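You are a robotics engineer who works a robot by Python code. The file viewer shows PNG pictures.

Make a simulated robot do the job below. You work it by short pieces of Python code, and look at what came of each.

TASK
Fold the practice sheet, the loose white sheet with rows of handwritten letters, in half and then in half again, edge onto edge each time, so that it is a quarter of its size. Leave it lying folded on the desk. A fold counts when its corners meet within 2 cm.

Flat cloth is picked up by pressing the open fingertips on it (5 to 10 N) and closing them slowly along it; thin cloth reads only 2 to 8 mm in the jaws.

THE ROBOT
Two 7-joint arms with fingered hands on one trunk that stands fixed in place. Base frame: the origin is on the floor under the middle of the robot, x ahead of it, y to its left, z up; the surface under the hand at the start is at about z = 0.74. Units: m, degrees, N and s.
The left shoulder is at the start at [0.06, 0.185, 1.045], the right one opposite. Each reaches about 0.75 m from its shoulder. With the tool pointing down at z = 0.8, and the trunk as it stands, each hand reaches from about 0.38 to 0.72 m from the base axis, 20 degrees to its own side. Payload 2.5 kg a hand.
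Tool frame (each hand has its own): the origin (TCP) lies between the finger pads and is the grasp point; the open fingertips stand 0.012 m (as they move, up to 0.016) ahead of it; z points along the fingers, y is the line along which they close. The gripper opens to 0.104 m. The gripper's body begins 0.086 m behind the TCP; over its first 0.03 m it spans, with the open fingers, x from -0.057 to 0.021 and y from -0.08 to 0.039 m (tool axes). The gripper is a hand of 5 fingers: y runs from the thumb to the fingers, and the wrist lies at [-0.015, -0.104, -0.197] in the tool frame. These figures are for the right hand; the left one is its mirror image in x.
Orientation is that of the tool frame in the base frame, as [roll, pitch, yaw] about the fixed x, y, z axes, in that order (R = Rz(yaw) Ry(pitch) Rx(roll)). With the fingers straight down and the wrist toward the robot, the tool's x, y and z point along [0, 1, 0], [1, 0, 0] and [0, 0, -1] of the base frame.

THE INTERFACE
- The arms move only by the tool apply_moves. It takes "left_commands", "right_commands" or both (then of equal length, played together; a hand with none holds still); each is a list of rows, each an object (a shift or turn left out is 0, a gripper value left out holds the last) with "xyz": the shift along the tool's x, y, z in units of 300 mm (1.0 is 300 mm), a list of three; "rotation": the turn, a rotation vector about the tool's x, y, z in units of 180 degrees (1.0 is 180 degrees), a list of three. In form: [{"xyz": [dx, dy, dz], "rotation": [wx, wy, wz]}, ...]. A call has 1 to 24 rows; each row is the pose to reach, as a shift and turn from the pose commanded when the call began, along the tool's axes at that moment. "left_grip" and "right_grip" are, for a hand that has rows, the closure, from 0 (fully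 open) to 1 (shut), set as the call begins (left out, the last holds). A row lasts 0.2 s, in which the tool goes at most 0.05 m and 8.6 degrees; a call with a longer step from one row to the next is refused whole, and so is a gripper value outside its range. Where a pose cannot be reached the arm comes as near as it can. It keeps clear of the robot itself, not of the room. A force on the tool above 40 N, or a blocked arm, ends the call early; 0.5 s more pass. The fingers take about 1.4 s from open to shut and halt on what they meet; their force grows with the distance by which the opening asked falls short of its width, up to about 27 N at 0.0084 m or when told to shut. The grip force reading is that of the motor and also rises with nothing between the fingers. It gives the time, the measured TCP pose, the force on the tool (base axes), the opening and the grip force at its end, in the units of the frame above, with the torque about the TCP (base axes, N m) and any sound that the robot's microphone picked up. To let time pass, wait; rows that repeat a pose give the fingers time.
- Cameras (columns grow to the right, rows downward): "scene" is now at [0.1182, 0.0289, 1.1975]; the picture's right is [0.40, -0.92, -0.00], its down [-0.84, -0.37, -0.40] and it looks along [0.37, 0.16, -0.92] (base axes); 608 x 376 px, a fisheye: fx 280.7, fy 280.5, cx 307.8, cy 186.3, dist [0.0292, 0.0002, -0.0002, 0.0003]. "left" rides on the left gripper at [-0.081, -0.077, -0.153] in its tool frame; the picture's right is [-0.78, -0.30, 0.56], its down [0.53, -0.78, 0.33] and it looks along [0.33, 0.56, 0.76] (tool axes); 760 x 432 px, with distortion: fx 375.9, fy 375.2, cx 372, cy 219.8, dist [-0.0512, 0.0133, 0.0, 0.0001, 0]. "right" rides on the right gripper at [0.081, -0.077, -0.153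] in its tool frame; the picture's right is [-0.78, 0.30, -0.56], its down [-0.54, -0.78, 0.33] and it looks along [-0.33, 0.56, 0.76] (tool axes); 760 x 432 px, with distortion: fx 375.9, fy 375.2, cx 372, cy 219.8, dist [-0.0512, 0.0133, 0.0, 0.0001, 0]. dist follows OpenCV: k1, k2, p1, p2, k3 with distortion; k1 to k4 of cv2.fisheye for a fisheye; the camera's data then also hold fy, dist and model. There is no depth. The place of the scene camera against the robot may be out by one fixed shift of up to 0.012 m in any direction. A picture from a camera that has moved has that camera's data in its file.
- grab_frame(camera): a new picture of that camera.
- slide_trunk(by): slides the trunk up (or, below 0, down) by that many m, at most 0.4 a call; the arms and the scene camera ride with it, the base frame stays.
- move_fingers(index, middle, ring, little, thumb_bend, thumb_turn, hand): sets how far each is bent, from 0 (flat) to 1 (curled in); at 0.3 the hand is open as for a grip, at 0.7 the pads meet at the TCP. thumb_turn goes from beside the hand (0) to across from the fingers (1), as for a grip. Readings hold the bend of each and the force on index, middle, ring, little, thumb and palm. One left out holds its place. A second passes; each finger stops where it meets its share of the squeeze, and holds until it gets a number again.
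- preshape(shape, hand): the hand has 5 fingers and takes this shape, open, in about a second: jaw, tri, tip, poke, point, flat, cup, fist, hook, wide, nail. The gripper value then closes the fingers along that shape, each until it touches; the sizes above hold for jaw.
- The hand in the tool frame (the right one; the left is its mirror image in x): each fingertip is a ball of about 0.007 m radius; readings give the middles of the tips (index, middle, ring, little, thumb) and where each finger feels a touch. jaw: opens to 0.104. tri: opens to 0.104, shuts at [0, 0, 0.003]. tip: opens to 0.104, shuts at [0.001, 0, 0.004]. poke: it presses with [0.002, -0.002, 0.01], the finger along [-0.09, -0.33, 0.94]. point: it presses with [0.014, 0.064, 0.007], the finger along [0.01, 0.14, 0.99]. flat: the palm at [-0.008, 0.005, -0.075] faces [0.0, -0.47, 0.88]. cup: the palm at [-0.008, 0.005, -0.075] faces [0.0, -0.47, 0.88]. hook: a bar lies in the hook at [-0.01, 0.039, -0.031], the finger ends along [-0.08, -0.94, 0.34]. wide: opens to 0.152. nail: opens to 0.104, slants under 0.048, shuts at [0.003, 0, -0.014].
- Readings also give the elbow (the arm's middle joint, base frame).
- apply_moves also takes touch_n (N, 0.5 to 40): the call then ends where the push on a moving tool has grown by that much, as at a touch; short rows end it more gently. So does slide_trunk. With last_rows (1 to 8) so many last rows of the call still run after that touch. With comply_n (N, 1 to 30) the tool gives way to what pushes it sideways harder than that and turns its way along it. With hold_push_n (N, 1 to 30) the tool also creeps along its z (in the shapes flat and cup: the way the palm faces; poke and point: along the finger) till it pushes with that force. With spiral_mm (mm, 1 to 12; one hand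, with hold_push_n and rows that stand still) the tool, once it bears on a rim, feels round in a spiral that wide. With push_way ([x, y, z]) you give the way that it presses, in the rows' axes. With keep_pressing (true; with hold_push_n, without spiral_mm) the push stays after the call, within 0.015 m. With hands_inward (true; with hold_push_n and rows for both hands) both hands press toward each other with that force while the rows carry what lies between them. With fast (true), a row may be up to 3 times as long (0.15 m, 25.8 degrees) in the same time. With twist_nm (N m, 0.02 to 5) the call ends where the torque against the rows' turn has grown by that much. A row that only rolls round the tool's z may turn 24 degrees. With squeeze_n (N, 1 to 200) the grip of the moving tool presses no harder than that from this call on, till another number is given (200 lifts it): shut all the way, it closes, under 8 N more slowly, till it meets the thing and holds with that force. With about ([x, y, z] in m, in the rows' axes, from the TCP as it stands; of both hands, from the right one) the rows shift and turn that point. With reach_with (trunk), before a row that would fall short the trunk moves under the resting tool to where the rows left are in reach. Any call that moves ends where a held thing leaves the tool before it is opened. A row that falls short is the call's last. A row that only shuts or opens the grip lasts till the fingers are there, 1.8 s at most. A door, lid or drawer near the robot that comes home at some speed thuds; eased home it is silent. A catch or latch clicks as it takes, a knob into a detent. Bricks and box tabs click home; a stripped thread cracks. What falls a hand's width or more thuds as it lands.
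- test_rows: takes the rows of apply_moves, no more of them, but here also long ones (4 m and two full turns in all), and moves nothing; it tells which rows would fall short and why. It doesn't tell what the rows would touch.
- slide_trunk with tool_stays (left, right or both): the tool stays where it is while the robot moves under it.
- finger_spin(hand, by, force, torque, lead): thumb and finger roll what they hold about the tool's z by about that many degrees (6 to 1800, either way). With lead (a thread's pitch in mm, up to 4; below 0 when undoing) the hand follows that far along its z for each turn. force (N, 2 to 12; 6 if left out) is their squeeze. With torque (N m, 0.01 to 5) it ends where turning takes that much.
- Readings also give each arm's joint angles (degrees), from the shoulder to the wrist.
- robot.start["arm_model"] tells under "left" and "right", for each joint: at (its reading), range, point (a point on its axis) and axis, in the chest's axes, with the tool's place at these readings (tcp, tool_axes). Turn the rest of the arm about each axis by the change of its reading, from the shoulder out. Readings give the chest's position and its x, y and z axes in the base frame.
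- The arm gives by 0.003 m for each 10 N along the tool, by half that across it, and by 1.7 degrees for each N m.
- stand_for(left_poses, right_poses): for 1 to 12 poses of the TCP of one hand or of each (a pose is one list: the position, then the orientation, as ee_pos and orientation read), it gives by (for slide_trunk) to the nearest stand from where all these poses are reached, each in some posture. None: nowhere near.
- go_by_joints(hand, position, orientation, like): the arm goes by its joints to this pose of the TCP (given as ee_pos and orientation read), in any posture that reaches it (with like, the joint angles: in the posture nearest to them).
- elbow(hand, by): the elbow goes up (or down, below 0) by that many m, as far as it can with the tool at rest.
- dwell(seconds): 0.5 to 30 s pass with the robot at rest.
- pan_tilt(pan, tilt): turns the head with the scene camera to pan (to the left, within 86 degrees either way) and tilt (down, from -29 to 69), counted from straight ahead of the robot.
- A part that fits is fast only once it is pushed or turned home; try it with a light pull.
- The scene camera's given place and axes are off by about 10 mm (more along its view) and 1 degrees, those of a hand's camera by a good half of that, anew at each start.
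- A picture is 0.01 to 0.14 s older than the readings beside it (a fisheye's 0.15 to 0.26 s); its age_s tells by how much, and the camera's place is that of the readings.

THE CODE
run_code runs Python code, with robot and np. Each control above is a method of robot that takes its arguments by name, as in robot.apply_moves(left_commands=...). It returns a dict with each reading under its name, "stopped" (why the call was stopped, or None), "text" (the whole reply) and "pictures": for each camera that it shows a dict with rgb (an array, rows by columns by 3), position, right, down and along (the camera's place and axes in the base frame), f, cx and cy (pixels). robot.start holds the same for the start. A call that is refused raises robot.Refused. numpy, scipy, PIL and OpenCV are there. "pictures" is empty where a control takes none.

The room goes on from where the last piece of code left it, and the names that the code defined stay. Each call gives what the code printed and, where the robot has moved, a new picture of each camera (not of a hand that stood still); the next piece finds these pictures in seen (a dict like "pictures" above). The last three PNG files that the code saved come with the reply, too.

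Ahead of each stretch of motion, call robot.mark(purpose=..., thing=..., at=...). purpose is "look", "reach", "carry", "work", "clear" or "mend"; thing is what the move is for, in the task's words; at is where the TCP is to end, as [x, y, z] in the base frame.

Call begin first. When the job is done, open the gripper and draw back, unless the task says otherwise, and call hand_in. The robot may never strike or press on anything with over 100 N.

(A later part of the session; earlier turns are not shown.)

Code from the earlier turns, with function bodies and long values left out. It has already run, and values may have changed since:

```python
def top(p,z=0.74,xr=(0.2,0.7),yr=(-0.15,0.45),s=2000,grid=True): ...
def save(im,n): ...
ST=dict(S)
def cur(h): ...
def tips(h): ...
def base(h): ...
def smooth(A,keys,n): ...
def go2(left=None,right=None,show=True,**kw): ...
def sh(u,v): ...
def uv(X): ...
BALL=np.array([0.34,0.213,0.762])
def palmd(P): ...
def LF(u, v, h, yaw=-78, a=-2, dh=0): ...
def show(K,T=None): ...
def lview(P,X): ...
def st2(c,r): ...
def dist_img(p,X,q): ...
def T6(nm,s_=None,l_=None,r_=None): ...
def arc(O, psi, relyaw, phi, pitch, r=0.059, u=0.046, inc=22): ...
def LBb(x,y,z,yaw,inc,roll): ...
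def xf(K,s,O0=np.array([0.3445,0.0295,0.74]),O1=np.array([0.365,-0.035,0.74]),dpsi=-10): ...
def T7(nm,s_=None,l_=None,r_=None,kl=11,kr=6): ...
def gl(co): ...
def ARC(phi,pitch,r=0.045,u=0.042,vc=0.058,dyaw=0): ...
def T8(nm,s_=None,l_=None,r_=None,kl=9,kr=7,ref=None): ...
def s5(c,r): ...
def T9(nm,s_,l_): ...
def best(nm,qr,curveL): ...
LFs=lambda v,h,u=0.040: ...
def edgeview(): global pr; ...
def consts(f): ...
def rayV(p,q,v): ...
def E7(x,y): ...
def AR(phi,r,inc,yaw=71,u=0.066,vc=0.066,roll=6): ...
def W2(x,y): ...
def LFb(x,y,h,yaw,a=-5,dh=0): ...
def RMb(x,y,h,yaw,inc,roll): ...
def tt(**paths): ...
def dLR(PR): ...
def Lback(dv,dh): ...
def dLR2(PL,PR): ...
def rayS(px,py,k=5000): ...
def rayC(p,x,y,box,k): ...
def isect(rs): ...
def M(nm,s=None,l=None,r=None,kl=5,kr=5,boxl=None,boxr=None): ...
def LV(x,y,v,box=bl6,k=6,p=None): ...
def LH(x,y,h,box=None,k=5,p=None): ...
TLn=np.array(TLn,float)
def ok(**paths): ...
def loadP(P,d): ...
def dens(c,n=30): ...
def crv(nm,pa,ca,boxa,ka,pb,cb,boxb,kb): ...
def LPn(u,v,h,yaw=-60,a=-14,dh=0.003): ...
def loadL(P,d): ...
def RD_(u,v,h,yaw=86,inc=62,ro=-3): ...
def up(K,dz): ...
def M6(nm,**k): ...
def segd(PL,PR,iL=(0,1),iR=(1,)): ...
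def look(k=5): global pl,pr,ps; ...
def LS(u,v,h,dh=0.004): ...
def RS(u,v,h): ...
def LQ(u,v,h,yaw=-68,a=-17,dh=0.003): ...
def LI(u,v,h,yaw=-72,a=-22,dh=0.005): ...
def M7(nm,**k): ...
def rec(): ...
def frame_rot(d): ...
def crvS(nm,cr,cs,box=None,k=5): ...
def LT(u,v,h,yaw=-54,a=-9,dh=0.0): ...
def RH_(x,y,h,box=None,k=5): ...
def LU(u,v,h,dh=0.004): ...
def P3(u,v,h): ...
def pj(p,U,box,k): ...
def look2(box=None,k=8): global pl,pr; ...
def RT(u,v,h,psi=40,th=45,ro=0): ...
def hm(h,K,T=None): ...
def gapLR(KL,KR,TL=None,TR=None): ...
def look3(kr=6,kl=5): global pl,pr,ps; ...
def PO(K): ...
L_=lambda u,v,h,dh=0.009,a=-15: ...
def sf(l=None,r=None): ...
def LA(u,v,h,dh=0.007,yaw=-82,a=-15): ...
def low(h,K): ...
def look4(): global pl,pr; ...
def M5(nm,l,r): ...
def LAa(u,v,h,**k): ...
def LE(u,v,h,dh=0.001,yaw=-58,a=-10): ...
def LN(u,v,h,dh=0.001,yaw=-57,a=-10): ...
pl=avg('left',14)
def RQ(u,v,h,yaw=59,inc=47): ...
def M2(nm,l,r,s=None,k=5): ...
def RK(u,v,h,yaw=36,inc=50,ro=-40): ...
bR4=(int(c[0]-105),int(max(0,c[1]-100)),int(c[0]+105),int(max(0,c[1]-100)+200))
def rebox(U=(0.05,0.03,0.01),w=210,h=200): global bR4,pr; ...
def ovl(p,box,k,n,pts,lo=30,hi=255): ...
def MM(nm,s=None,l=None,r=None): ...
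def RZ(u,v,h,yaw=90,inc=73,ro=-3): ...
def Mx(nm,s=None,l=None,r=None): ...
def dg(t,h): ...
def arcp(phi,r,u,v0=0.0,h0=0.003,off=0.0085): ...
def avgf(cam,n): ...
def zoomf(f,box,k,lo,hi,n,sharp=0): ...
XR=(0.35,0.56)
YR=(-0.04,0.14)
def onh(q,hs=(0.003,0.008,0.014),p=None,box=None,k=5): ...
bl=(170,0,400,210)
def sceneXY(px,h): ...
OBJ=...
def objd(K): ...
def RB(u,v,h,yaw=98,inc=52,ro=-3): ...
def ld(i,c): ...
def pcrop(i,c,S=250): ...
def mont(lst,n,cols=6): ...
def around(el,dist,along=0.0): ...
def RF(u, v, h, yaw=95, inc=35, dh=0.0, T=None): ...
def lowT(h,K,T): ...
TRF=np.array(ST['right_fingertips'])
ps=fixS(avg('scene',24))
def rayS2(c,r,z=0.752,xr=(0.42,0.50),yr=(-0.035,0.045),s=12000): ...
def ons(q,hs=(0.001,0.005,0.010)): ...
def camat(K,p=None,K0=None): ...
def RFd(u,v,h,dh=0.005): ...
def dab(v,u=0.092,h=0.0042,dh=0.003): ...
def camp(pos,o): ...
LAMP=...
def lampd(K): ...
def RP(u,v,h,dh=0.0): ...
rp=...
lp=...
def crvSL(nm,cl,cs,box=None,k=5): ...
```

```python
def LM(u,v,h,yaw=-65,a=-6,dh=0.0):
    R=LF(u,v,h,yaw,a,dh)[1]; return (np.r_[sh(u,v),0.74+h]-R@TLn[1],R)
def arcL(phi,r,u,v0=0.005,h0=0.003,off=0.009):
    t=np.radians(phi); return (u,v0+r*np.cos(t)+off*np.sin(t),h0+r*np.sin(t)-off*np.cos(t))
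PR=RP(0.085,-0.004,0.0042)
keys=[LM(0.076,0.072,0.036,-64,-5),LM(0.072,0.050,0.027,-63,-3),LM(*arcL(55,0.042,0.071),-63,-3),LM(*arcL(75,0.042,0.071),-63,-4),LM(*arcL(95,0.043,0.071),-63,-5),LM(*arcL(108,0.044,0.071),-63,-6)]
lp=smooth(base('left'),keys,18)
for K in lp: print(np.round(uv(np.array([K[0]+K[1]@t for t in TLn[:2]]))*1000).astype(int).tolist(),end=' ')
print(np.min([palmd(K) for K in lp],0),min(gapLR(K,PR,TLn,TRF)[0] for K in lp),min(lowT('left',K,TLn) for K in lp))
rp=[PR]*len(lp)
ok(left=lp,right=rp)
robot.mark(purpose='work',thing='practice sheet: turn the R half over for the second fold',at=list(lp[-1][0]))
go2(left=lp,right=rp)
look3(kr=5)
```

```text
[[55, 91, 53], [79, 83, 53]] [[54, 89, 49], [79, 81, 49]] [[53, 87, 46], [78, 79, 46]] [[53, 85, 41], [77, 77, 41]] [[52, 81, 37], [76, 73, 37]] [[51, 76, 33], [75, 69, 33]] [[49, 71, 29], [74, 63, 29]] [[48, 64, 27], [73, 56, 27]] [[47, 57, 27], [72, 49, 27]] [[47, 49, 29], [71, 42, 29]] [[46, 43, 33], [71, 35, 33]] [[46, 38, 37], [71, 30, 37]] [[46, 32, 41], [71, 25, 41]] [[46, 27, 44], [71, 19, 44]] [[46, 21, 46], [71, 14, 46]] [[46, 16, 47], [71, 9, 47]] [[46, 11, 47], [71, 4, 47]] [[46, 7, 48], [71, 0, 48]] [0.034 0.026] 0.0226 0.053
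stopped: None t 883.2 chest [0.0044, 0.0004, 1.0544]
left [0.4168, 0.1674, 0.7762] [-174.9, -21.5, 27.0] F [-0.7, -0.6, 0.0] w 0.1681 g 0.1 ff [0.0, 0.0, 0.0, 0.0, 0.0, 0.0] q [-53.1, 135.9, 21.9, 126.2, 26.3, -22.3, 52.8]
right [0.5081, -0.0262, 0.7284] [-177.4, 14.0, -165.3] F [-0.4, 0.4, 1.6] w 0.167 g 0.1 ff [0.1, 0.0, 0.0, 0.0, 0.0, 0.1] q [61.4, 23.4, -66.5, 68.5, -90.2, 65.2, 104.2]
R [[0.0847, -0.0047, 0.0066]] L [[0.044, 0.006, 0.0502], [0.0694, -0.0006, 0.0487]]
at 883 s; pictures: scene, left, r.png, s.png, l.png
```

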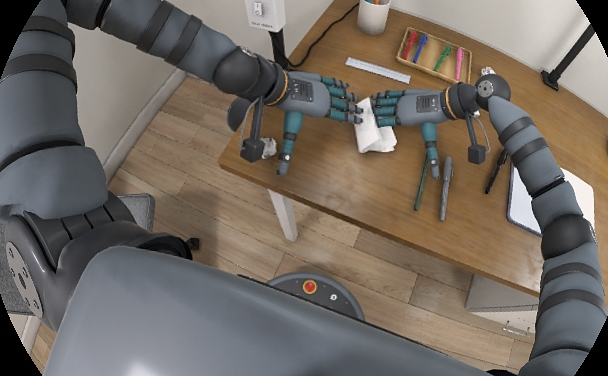

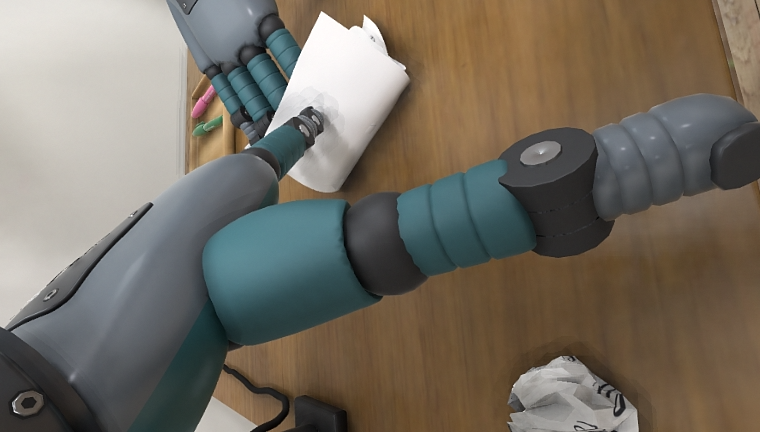

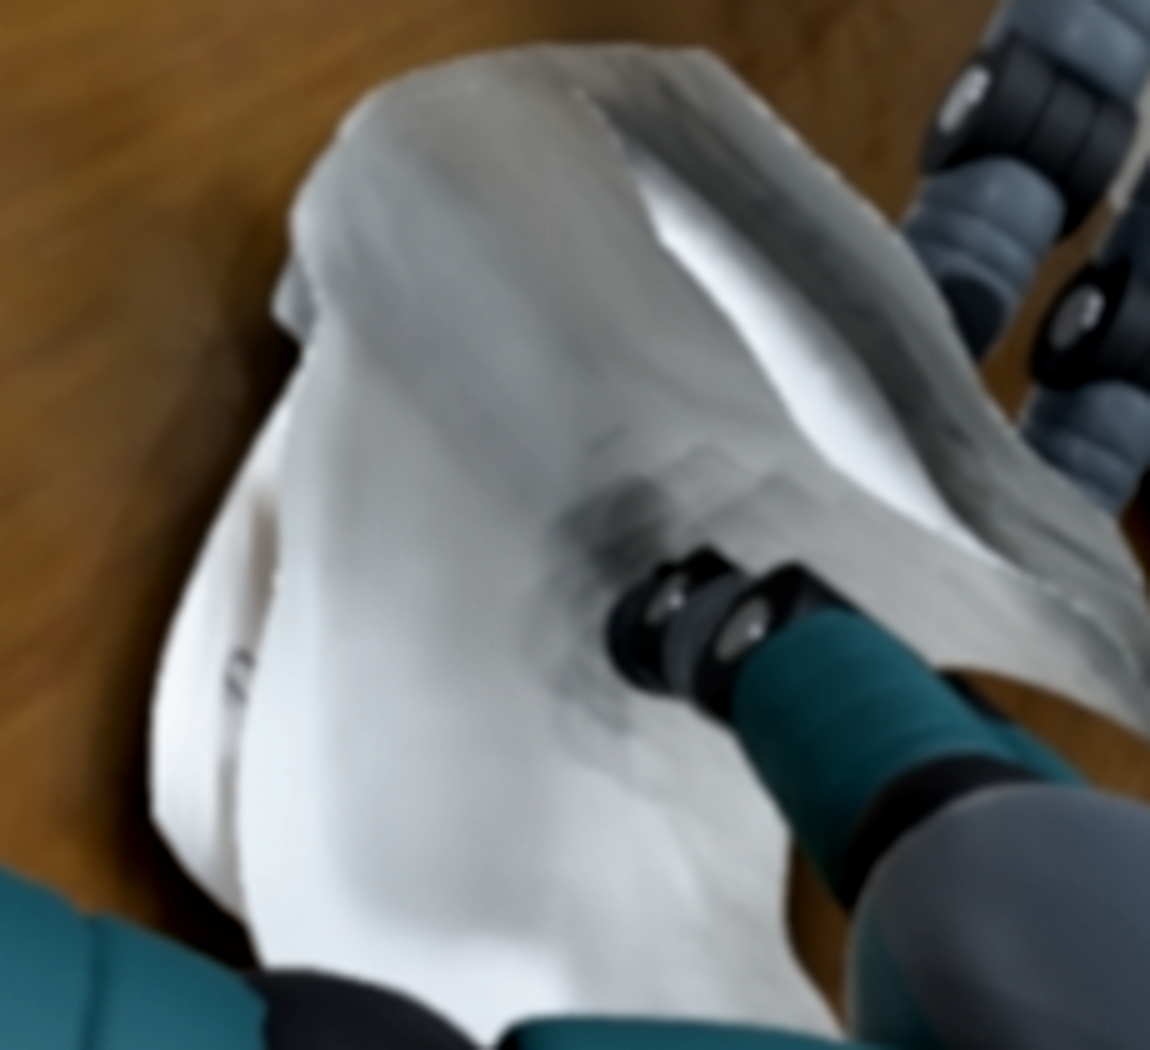

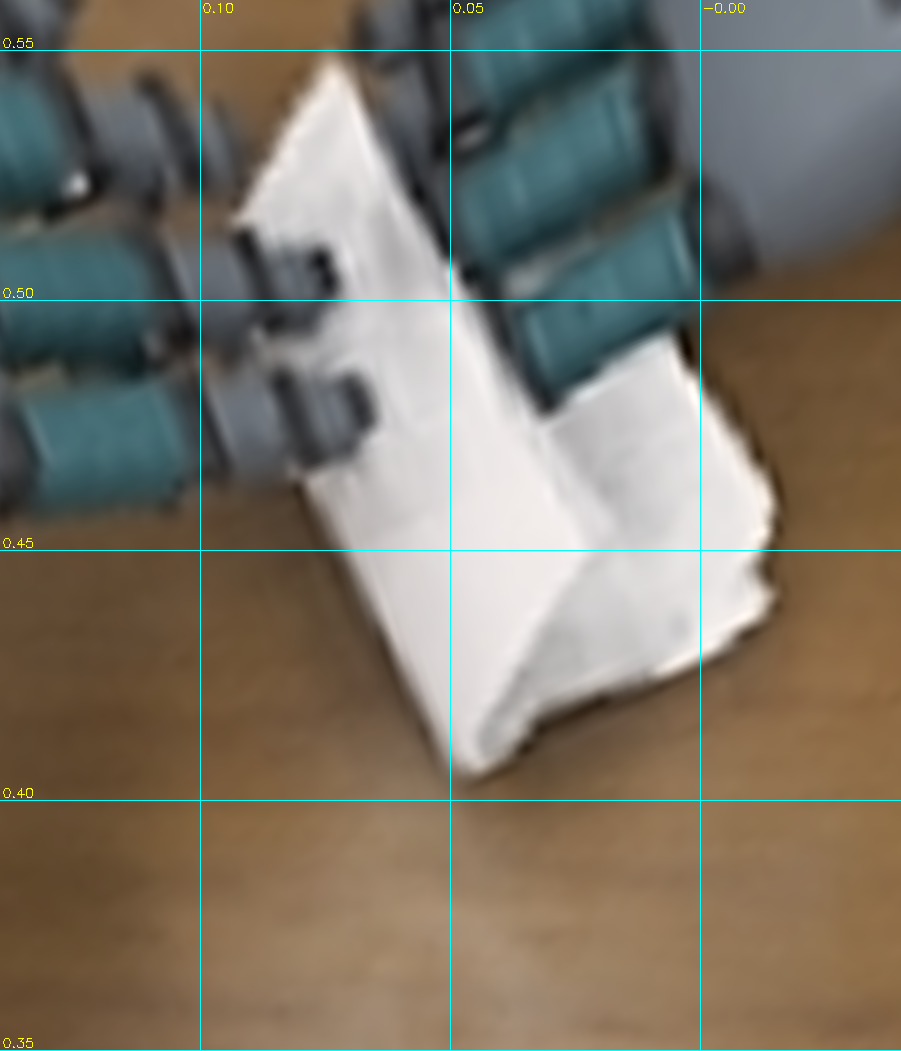

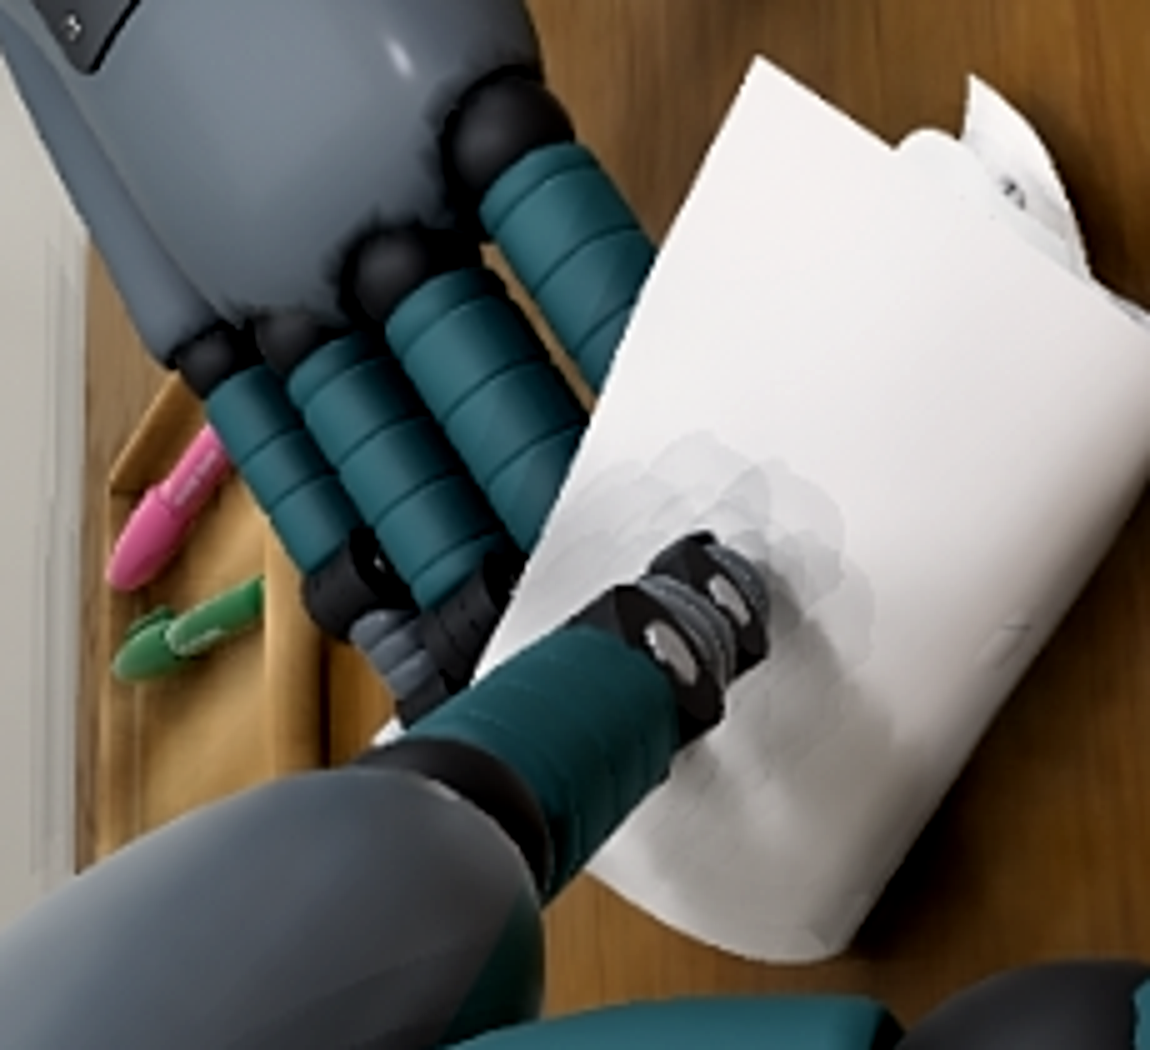

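```python
Mx('LR',s=(592,550),l=(758,57),r=(712,50))
Mx('UR',s=(614,535),r=(662,245)); Mx('UR',s=(614,535),r=(585,92))
Mx('CR',s=(333,57),l=(372,745))
Mx('LL',s=(773,595),l=(972,73))
Mx('UL',s=(770,520),l=(925,128))
for q in [(845,950),(900,860),(980,740),(1080,585),(1150,470),(800,962),(740,955)]: print(q,onh(q,(0.003,0.008,0.013,0.02),pl,bl))
for q in [(470,780),(440,750),(380,625),(305,482)]: print(q,ons(q,(0.003,0.008,0.013,0.02)))
crvS('near',[(300,215),(345,125),(420,70),(520,47),(620,45),(712,50)],[(520,740),(470,780),(480,730),(500,690),(540,620),(592,550)],bR4,5)
```

```text
LR [-0.0078, -0.0176, 0.0609] [0.0024, 0.0015, 0.001]
UR [-0.002, -0.0256, 0.0517] [0.0022, 0.0022]
UR [-0.0098, -0.0223, 0.0554] [0.0026, 0.0026]
CR [0.0835, -0.0147, 0.0711] [0.0041, 0.0041]
LL [-0.0043, -0.0613, 0.0125] [0.0014, 0.0014]
UL [0.0077, -0.0679, 0.0118] [0.0, 0.0]
(845, 950) [[97, 3, 3], [91, 9, 8], [86, 14, 13], [79, 22, 20]]
(900, 860) [[79, 2, 3], [74, 8, 8], [69, 14, 13], [63, 22, 20]]
(980, 740) [[56, 2, 3], [52, 8, 8], [48, 14, 13], [42, 22, 20]]
(1080, 585) [[30, 2, 3], [27, 7, 8], [24, 13, 13], [19, 21, 20]]
(1150, 470) [[13, 1, 3], [10, 6, 8], [8, 12, 13], [4, 20, 20]]
(800, 962) [[107, -4, 3], [101, 2, 8], [96, 8, 13], [88, 16, 20]]
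(740, 955) [[120, -17, 3], [114, -11, 8], [107, -5, 13], [99, 4, 20]]
(470, 780) [[-3, 6, 3], [-6, 8, 8], [-9, 9, 13], [-12, 11, 20]]
(440, 750) [[5, 9, 3], [2, 10, 8], [-1, 11, 13], [-5, 13, 20]]
(380, 625) [[33, 7, 3], [30, 8, 8], [27, 9, 13], [22, 11, 20]]
(305, 482) [[65, 6, 3], [62, 7, 8], [58, 9, 13], [53, 10, 20]]
near [[-0.0026, 0.0048, 0.0087, 0.0], [-0.0066, 0.0063, 0.0183, 0.0001], [-0.008, 0.0035, 0.0296, 0.0], [-0.0083, -0.004, 0.0423, 0.0], [-0.0087, -0.0134, 0.0538, 0.0], [-0.0082, -0.0175, 0.0602, 0.0017]]
at 883 s; pictures: none, as the robot has not moved
```

```python
def seggap(KL,KR):
    # true gaps between left index/middle tip balls and the right finger axes (radii 7)
    out=[]
    for i in(0,1,2):
        p=KL[0]+KL[1]@TLn[i]; g=[]
        for j,m in enumerate([np.array([0.011,0.020,-0.060]),np.array([-0.011,0.024,-0.058]),np.array([-0.032,0.02,-0.06])]):
            S=np.linspace(KR[0]+KR[1]@TRF[j],KR[0]+KR[1]@m,60); g.append(np.linalg.norm(S-p,axis=1).min()-0.014)
        out.append(round(min(g)*1000,1))
    return out
KRa=cur('right')
keys=[LM(0.079,0.008,0.039,-63,-6),LM(0.085,0.0115,0.027,-63,-7),LM(0.086,0.006,0.0245,-63,-7),LM(0.0855,0.0005,0.027,-63,-7)]
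lp=smooth(base('left'),keys,12)
for K in lp: print(np.round(uv(np.array([K[0]+K[1]@t for t in TLn[:3]]))*1000).astype(int).tolist(),seggap(K,KRa))
ok(left=lp)
go2(left=lp)
print(seggap(cur('left'),cur('right')))
look3(kr=5)
```

```text
[[47, 8, 47], [72, 1, 47], [90, 6, 61]] [np.float64(32.3), np.float64(26.2), np.float64(40.3)]
[[49, 10, 45], [74, 3, 45], [92, 8, 60]] [np.float64(31.6), np.float64(25.5), np.float64(39.6)]
[[51, 12, 43], [76, 4, 43], [94, 9, 58]] [np.float64(30.8), np.float64(24.7), np.float64(38.8)]
[[53, 14, 41], [77, 6, 41], [96, 11, 56]] [np.float64(29.6), np.float64(23.6), np.float64(37.9)]
[[55, 16, 38], [80, 9, 38], [98, 14, 53]] [np.float64(28.0), np.float64(21.8), np.float64(36.7)]
[[57, 18, 34], [82, 11, 34], [100, 16, 49]] [np.float64(26.2), np.float64(19.3), np.float64(35.3)]
[[59, 19, 30], [84, 12, 30], [102, 17, 45]] [np.float64(24.0), np.float64(16.4), np.float64(33.4)]
[[60, 18, 27], [85, 11, 27], [103, 16, 41]] [np.float64(21.1), np.float64(13.1), np.float64(30.5)]
[[61, 15, 25], [86, 8, 25], [104, 13, 39]] [np.float64(17.5), np.float64(9.7), np.float64(27.0)]
[[61, 12, 25], [86, 5, 25], [104, 10, 39]] [np.float64(15.1), np.float64(8.0), np.float64(24.5)]
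[[61, 10, 26], [86, 2, 26], [104, 7, 40]] [np.float64(14.1), np.float64(7.8), np.float64(23.3)]
[[61, 8, 27], [85, 1, 27], [104, 5, 42]] [np.float64(13.8), np.float64(8.0), np.float64(22.9)]
stopped: None t 886.1 chest [0.0043, 0.0005, 1.0544]
left [0.4281, 0.1742, 0.7561] [-173.9, -21.9, 26.8] F [-0.3, 2.4, 0.3] w 0.1681 g 0.0 ff [0.0, 0.0, 0.0, 0.0, 0.0, 0.1] q [-58.2, 136.3, 23.5, 121.8, 24.7, -22.0, 52.6]
[np.float64(12.9), np.float64(6.6), np.float64(21.5)]
R [[0.0852, -0.0048, 0.0078]] L [[0.0574, 0.0061, 0.0283], [0.0824, 0.0014, 0.0252]]
at 886 s; pictures: scene, left, r.png, s.png, l.png
```

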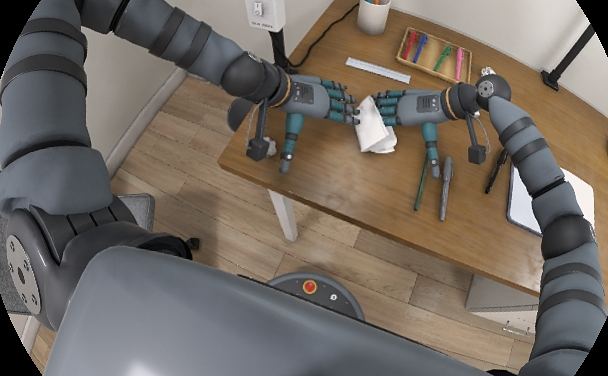

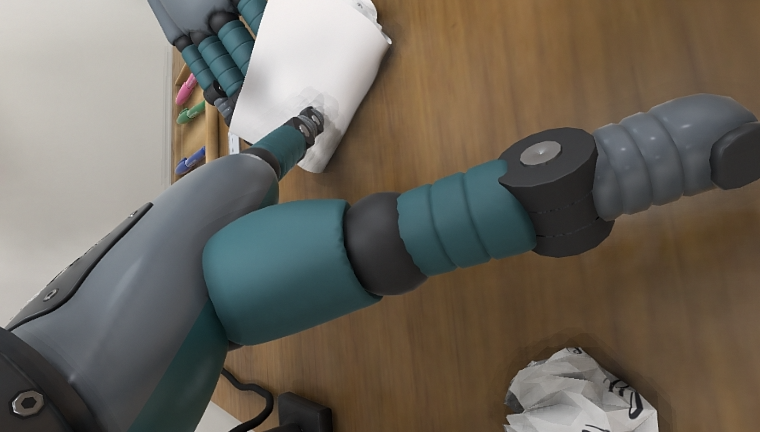

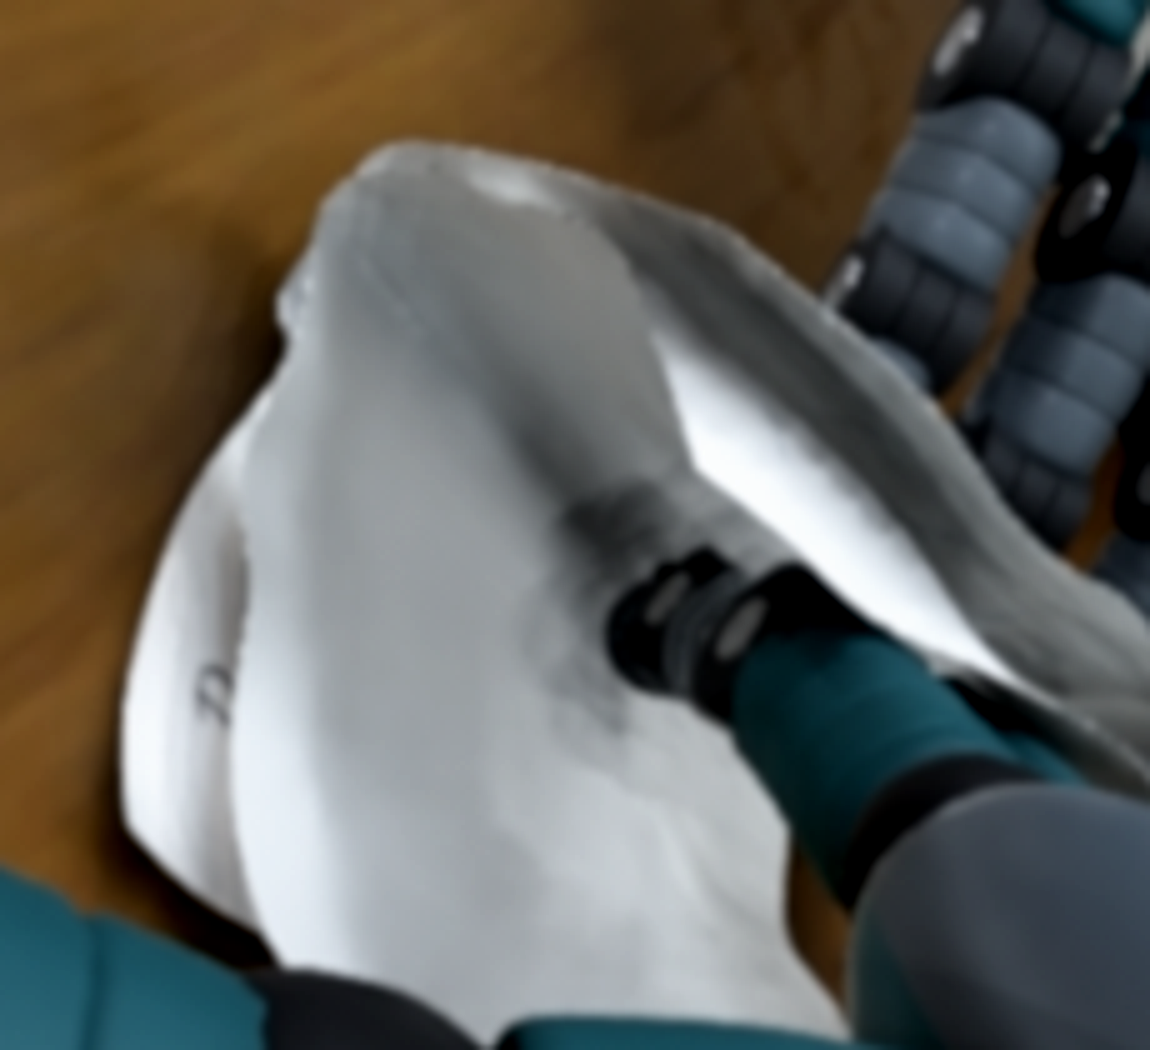

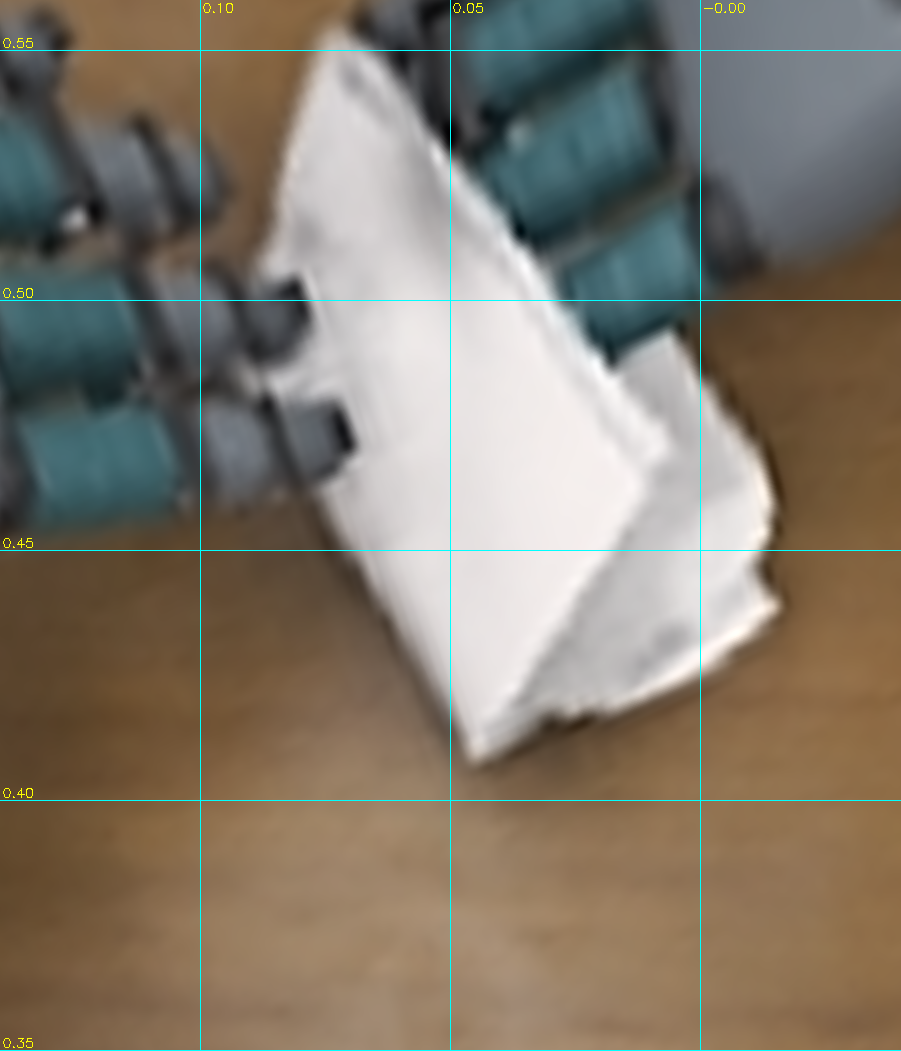

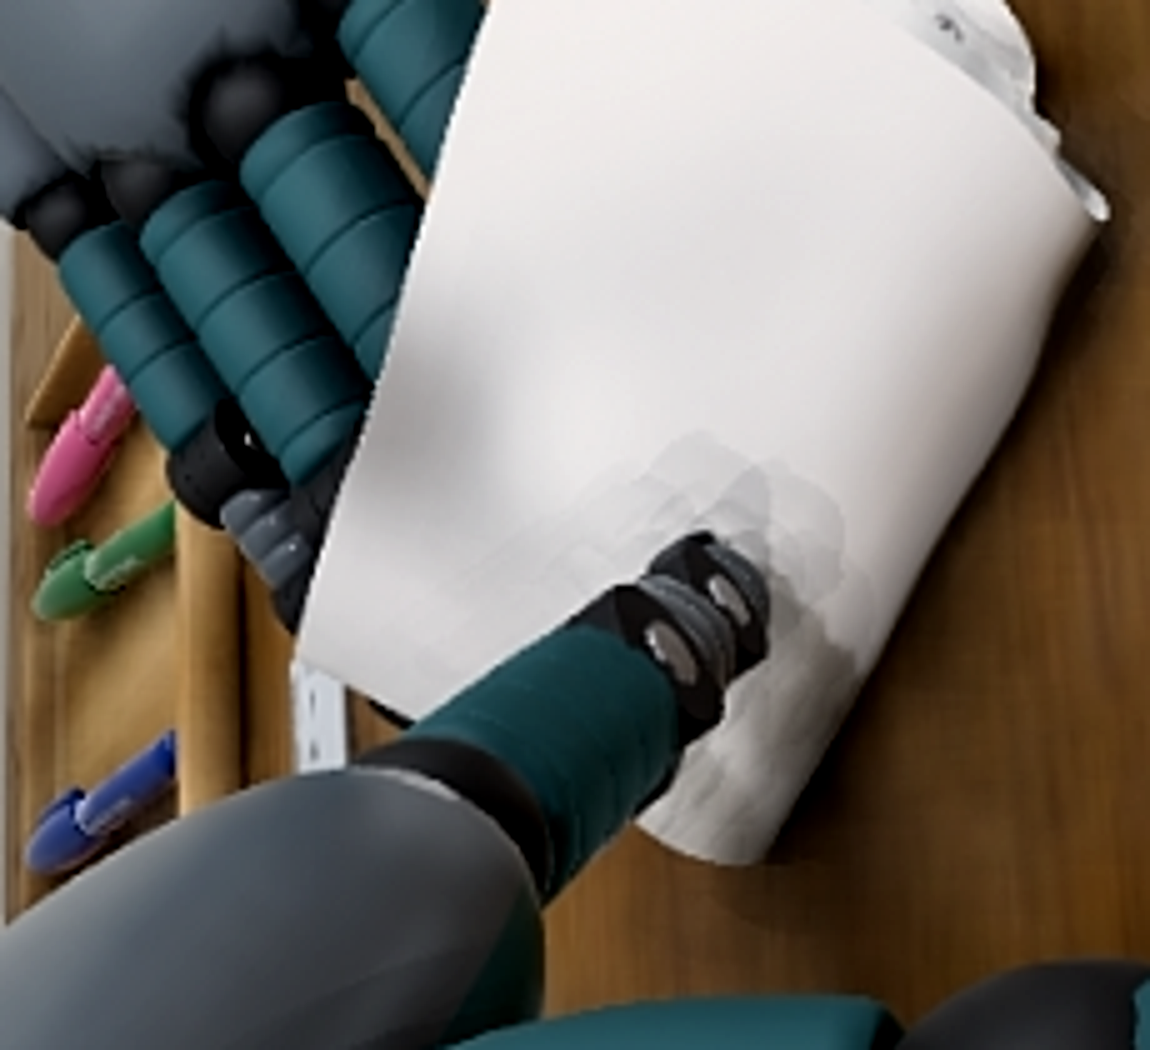

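```python
Mx('LR',s=(645,478),r=(715,222))
Mx('UR',s=(668,447),r=(695,468))
Mx('CR',s=(335,33),l=(297,657))
Mx('LL',s=(780,605),r=(127,828))
for q in [(765,860),(820,755),(880,645),(950,520),(1035,370),(1055,300),(1108,215),(720,862),(660,845)]: print(q,onh(q,(0.003,0.008,0.013),pl,bl))
for q in [(475,765),(440,700),(380,600),(320,485)]: print(q,ons(q,(0.003,0.008,0.013)))
Mx('near hinge',s=(475,765),l=(1108,212))
print(robot.dwell.__doc__)
```

```text
LR [-0.0021, -0.0319, 0.0588] [0.0006, 0.0006]
UR [0.0077, -0.0425, 0.0501] [0.0018, 0.0018]
CR [0.0934, -0.0214, 0.0608] [0.002, 0.002]
LL [-0.0019, -0.0656, 0.0024] [0.0006, 0.0006]
(765, 860) [[96, 4, 3], [90, 10, 8], [85, 17, 13]]
(820, 755) [[78, 2, 3], [73, 9, 8], [68, 15, 13]]
(880, 645) [[60, 1, 3], [56, 8, 8], [52, 14, 13]]
(950, 520) [[42, 0, 3], [38, 7, 8], [35, 13, 13]]
(1035, 370) [[21, -1, 3], [18, 6, 8], [16, 12, 13]]
(1055, 300) [[14, -4, 3], [12, 3, 8], [9, 9, 13]]
(1108, 215) [[3, -4, 3], [1, 3, 8], [-1, 10, 13]]
(720, 862) [[105, -5, 3], [99, 2, 8], [93, 9, 13]]
(660, 845) [[116, -19, 3], [110, -12, 8], [103, -5, 13]]
(475, 765) [[-1, 4, 3], [-4, 5, 8], [-6, 7, 13]]
(440, 700) [[14, 4, 3], [11, 5, 8], [8, 6, 13]]
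(380, 600) [[37, 4, 3], [34, 6, 8], [31, 7, 13]]
(320, 485) [[63, 3, 3], [60, 5, 8], [56, 6, 13]]
near hinge [-0.0015, 0.0049, 0.0085] [0.0021, 0.0021]
None
at 886 s; pictures: none, as the robot has not moved
```

```python
lp=smooth(base('left'),[LM(0.083,0.009,0.031,-63,-7),LM(0.070,0.019,0.038,-64,-6),LM(0.048,0.020,0.040,-66,-5,0.002)],9)
print(np.min([palmd(K) for K in lp],0)); show(lp[-1],TLn)
ok(left=lp,right=[PR]*9)
robot.mark(purpose='work',thing='practice sheet: take the right fingers out of the second fold',at=list(RP(0.083,-0.064,0.0045)[0]))
go2(left=lp,right=[PR]*9)
rp=smooth(base('right'),[RP(0.085,-0.006,0.011),RP(0.084,-0.022,0.019),RP(0.083,-0.052,0.024),RP(0.083,-0.063,0.016)],9)+[RP(0.083,-0.064,0.010),RP(0.083,-0.064,0.0065),RP(0.083,-0.064,0.0045),RP(0.083,-0.064,0.0045)]
show(rp[-1],TRF); print(min(lowT('right',K,TRF) for K in rp),objd(rp[-1]))
ok(right=rp)
go2(right=rp)
rebox((0.04,-0.03,0.02),w=230,h=210)
look3(kr=5)
```

```text
[0.066 0.048]
[[0.0238, 0.0288, 0.038], [0.048, 0.02, 0.04], [0.0654, 0.0242, 0.0558], [0.0798, 0.0439, 0.079], [-0.08, 0.1774, 0.059]]
stopped: None t 888.3 chest [0.0042, 0.0005, 1.0544]
left [0.393, 0.1772, 0.7665] [-176.0, -26.1, 24.2] F [0.1, -0.1, 0.4] w 0.1681 g 0.0 ff [0.0, 0.1, 0.0, 0.0, 0.0, 0.0] q [-55.9, 125.8, 21.6, 132.8, 14.9, -28.8, 48.9]
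right [0.5082, -0.0256, 0.7294] [-177.4, 14.0, -165.4] F [0.6, -0.4, 2.5] w 0.167 g 0.1 ff [0.0, 0.0, 0.0, 0.0, 0.1, 0.1] q [61.3, 23.4, -66.5, 68.4, -90.2, 65.1, 104.2]
[[0.0581, -0.0679, 0.0045], [0.083, -0.064, 0.0045], [0.0998, -0.0781, 0.0139], [0.1104, -0.1014, 0.0336], [-0.0828, -0.173, 0.0509]]
0.039 {'eraser': 0.096, 'ball2': 0.215, 'tray1': 0.132, 'tray2': 0.113, 'tray3': 0.122}
stopped: None t 891.1 chest [0.0044, 0.0005, 1.0545]
right [0.5358, -0.0764, 0.7296] [-177.2, 14.0, -165.5] F [1.5, 0.1, 2.4] w 0.167 g 0.1 ff [0.0, 0.0, 0.1, 0.1, 0.1, 0.1] q [63.1, 24.9, -63.9, 58.0, -85.5, 69.5, 92.5]
(317, 0, 547, 210)
R [[0.0858, -0.062, 0.0064]] L [[0.0212, 0.028, 0.0405], [0.0462, 0.0208, 0.0408]]
at 891 s; pictures: scene, right, left, r.png, s.png, l.png
```

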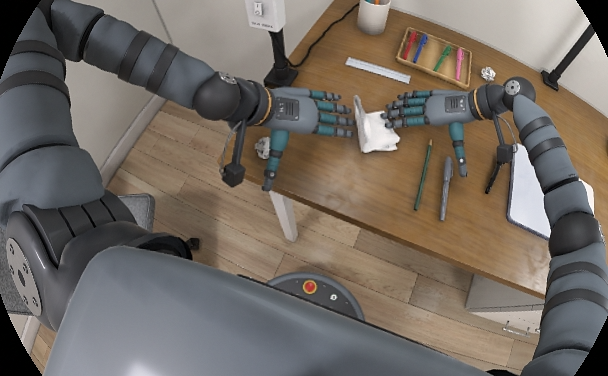

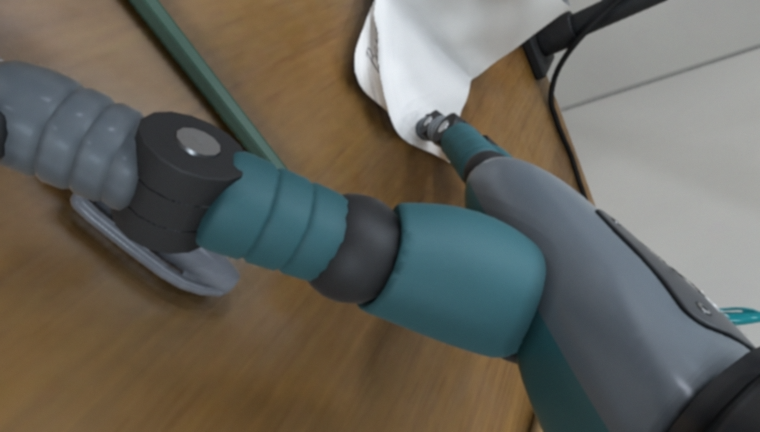

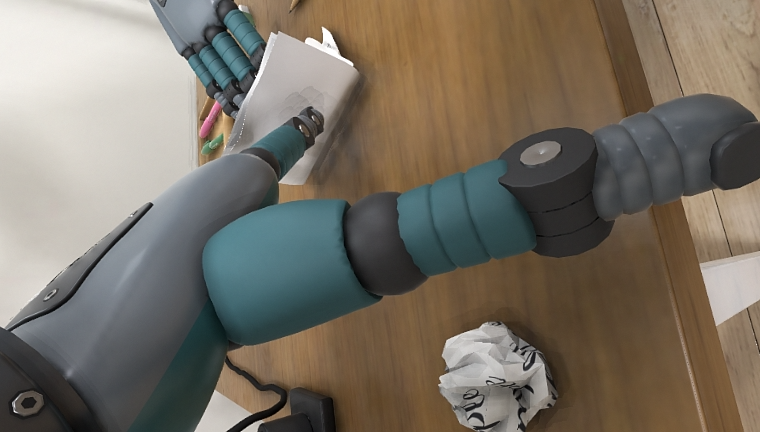

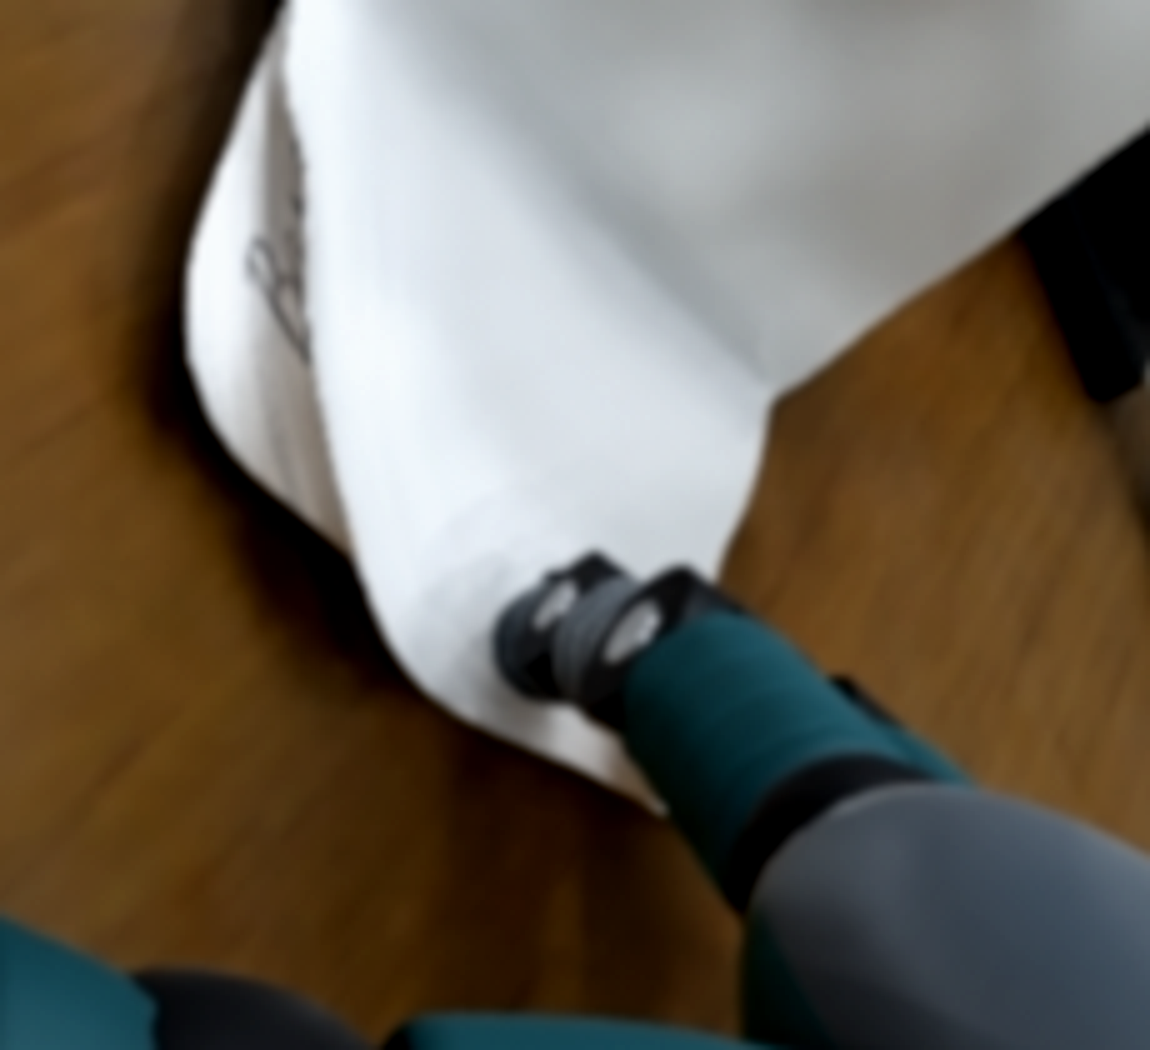

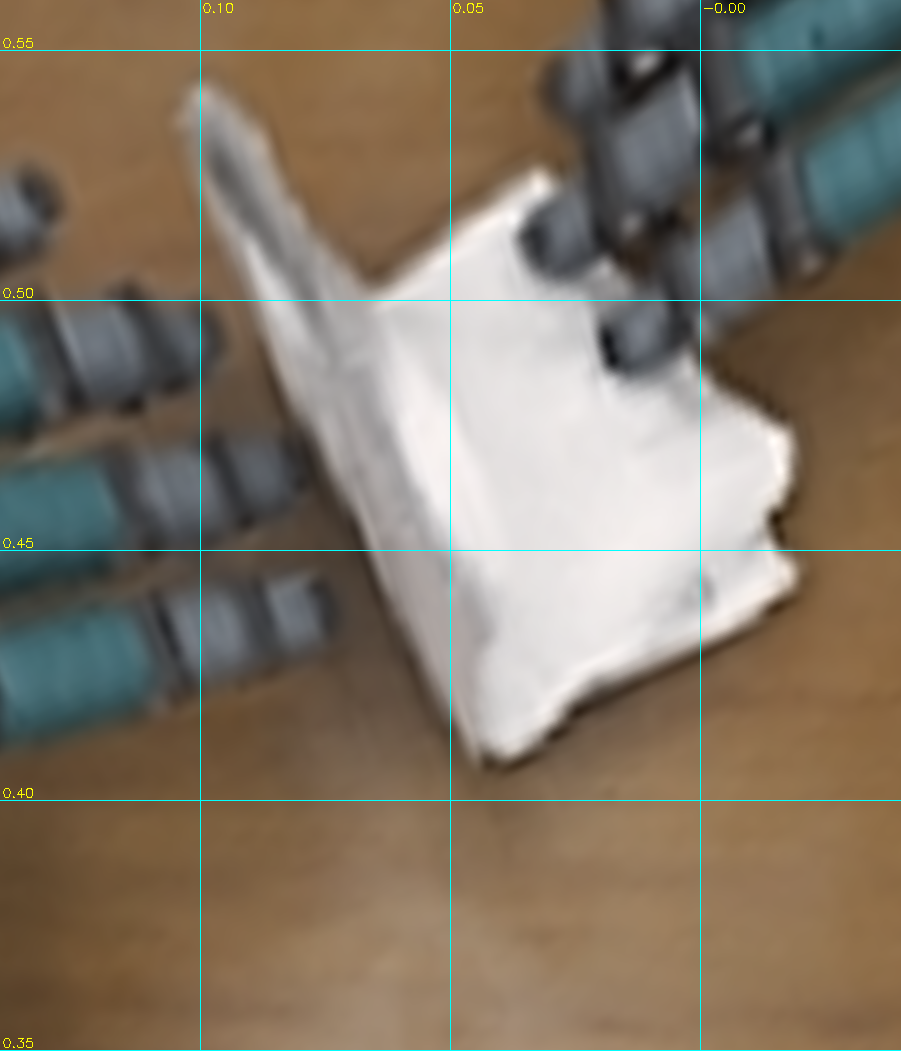

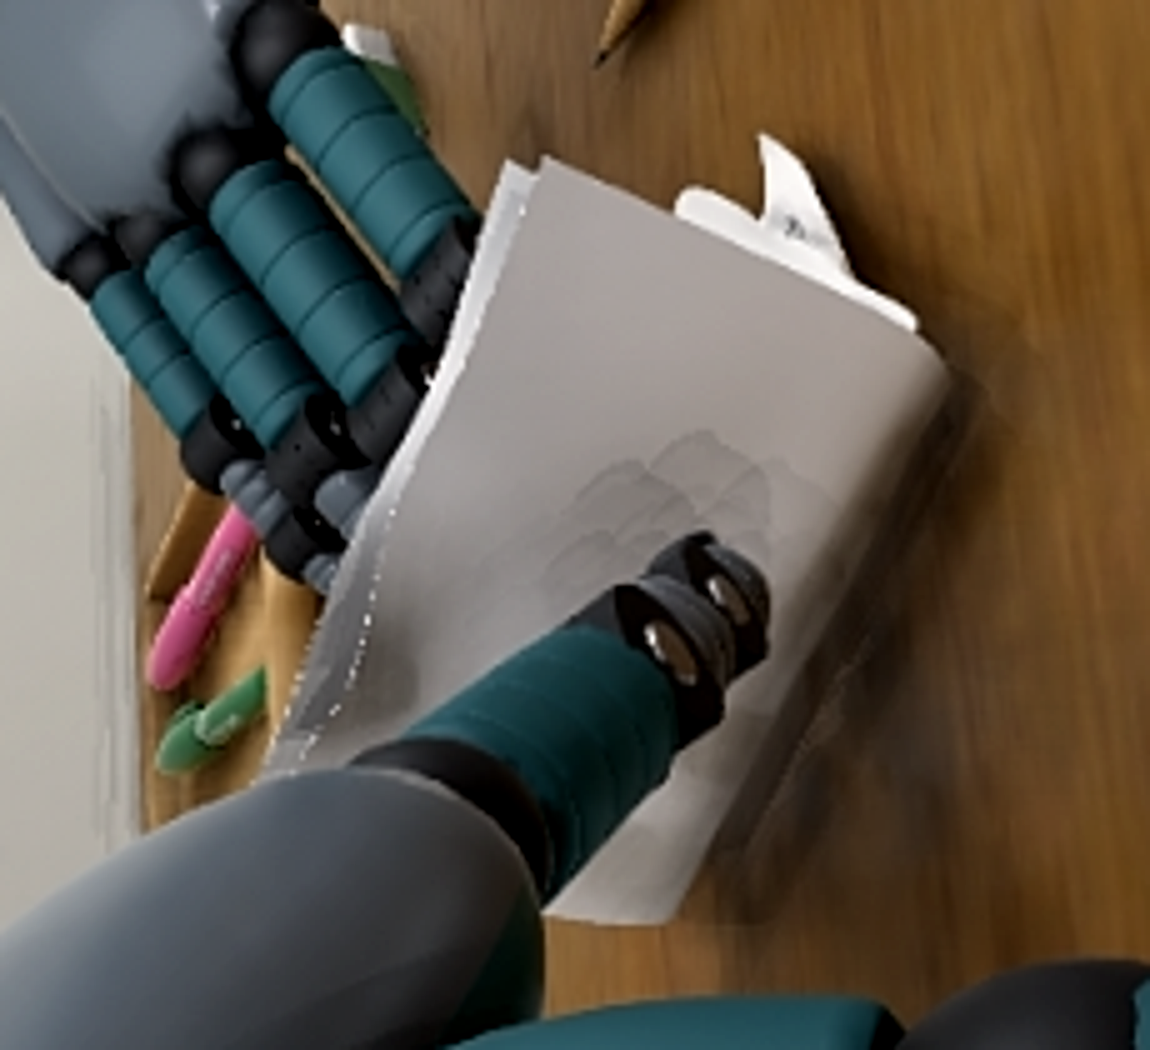

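```python
Mx('LL',s=(797,578),l=(762,133))
Mx('UL',s=(790,445),l=(690,190)); Mx('UL',s=(790,480),l=(720,192))
f,p=avgf('scene',20)
im=top(ps,0.745,(0.39,0.55),(-0.03,0.12),7000); save(np.clip((im.astype(float)-120)/(250-120)*255,0,255).astype(np.uint8),'s2.png')
for q in [(545,155),(508,160)]:
    print(q,onh(q,(0.06,0.065,0.07,0.075),pl,bl))
def pjS(U):
    X=P3(*U); o=np.array(ps['position'],float); d=X-o; Y=o+d*(0.745-o[2])/d[2]; return np.round([(YR[1]-Y[1])*5000,(XR[1]-Y[0])*5000])
for q in [(545,155),(508,160)]:
    print([pjS(np.array(U)/1000).tolist() for U in onh(q,(0.06,0.065,0.07,0.075),pl,bl)])
Mx('CR',s=(200,85),r=((568.5-317)*5,3*5))
Mx('O',s=(375,298),r=(772,398))
for q in [(540,172),(375,298),(485,765),(510,762)]: print(q,ons(q,(0.001,0.005,0.01)))
```

```text
LL [-0.0044, -0.0663, 0.0138] [0.0014, 0.0014]
UL [0.0123, -0.0751, 0.019] [0.0017, 0.0017]
UL [0.0101, -0.0739, 0.0146] [0.0008, 0.0008]
(545, 155) [[-9, -16, 60], [-14, -1, 65], [-19, 14, 70], [-24, 29, 75]]
(508, 160) [[-2, -28, 60], [-8, -12, 65], [-14, 4, 70], [-20, 20, 75]]
[[585.0, 548.0], [524.0, 594.0], [462.0, 642.0], [398.0, 691.0]]
[[625.0, 480.0], [563.0, 533.0], [499.0, 588.0], [433.0, 645.0]]
CR [0.0791, 0.0087, 0.0809] [0.0017, 0.0017]
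O [0.0775, -0.0187, 0.0221] [0.0011, 0.0011]
(540, 172) [[98, -67, 1], [95, -65, 5], [91, -63, 10]]
(375, 298) [[92, -25, 1], [89, -24, 5], [85, -22, 10]]
(485, 765) [[-1, 2, 1], [-3, 3, 5], [-6, 4, 10]]
(510, 762) [[-3, -3, 1], [-5, -2, 5], [-8, 0, 10]]
at 891 s; pictures: s2.png
```

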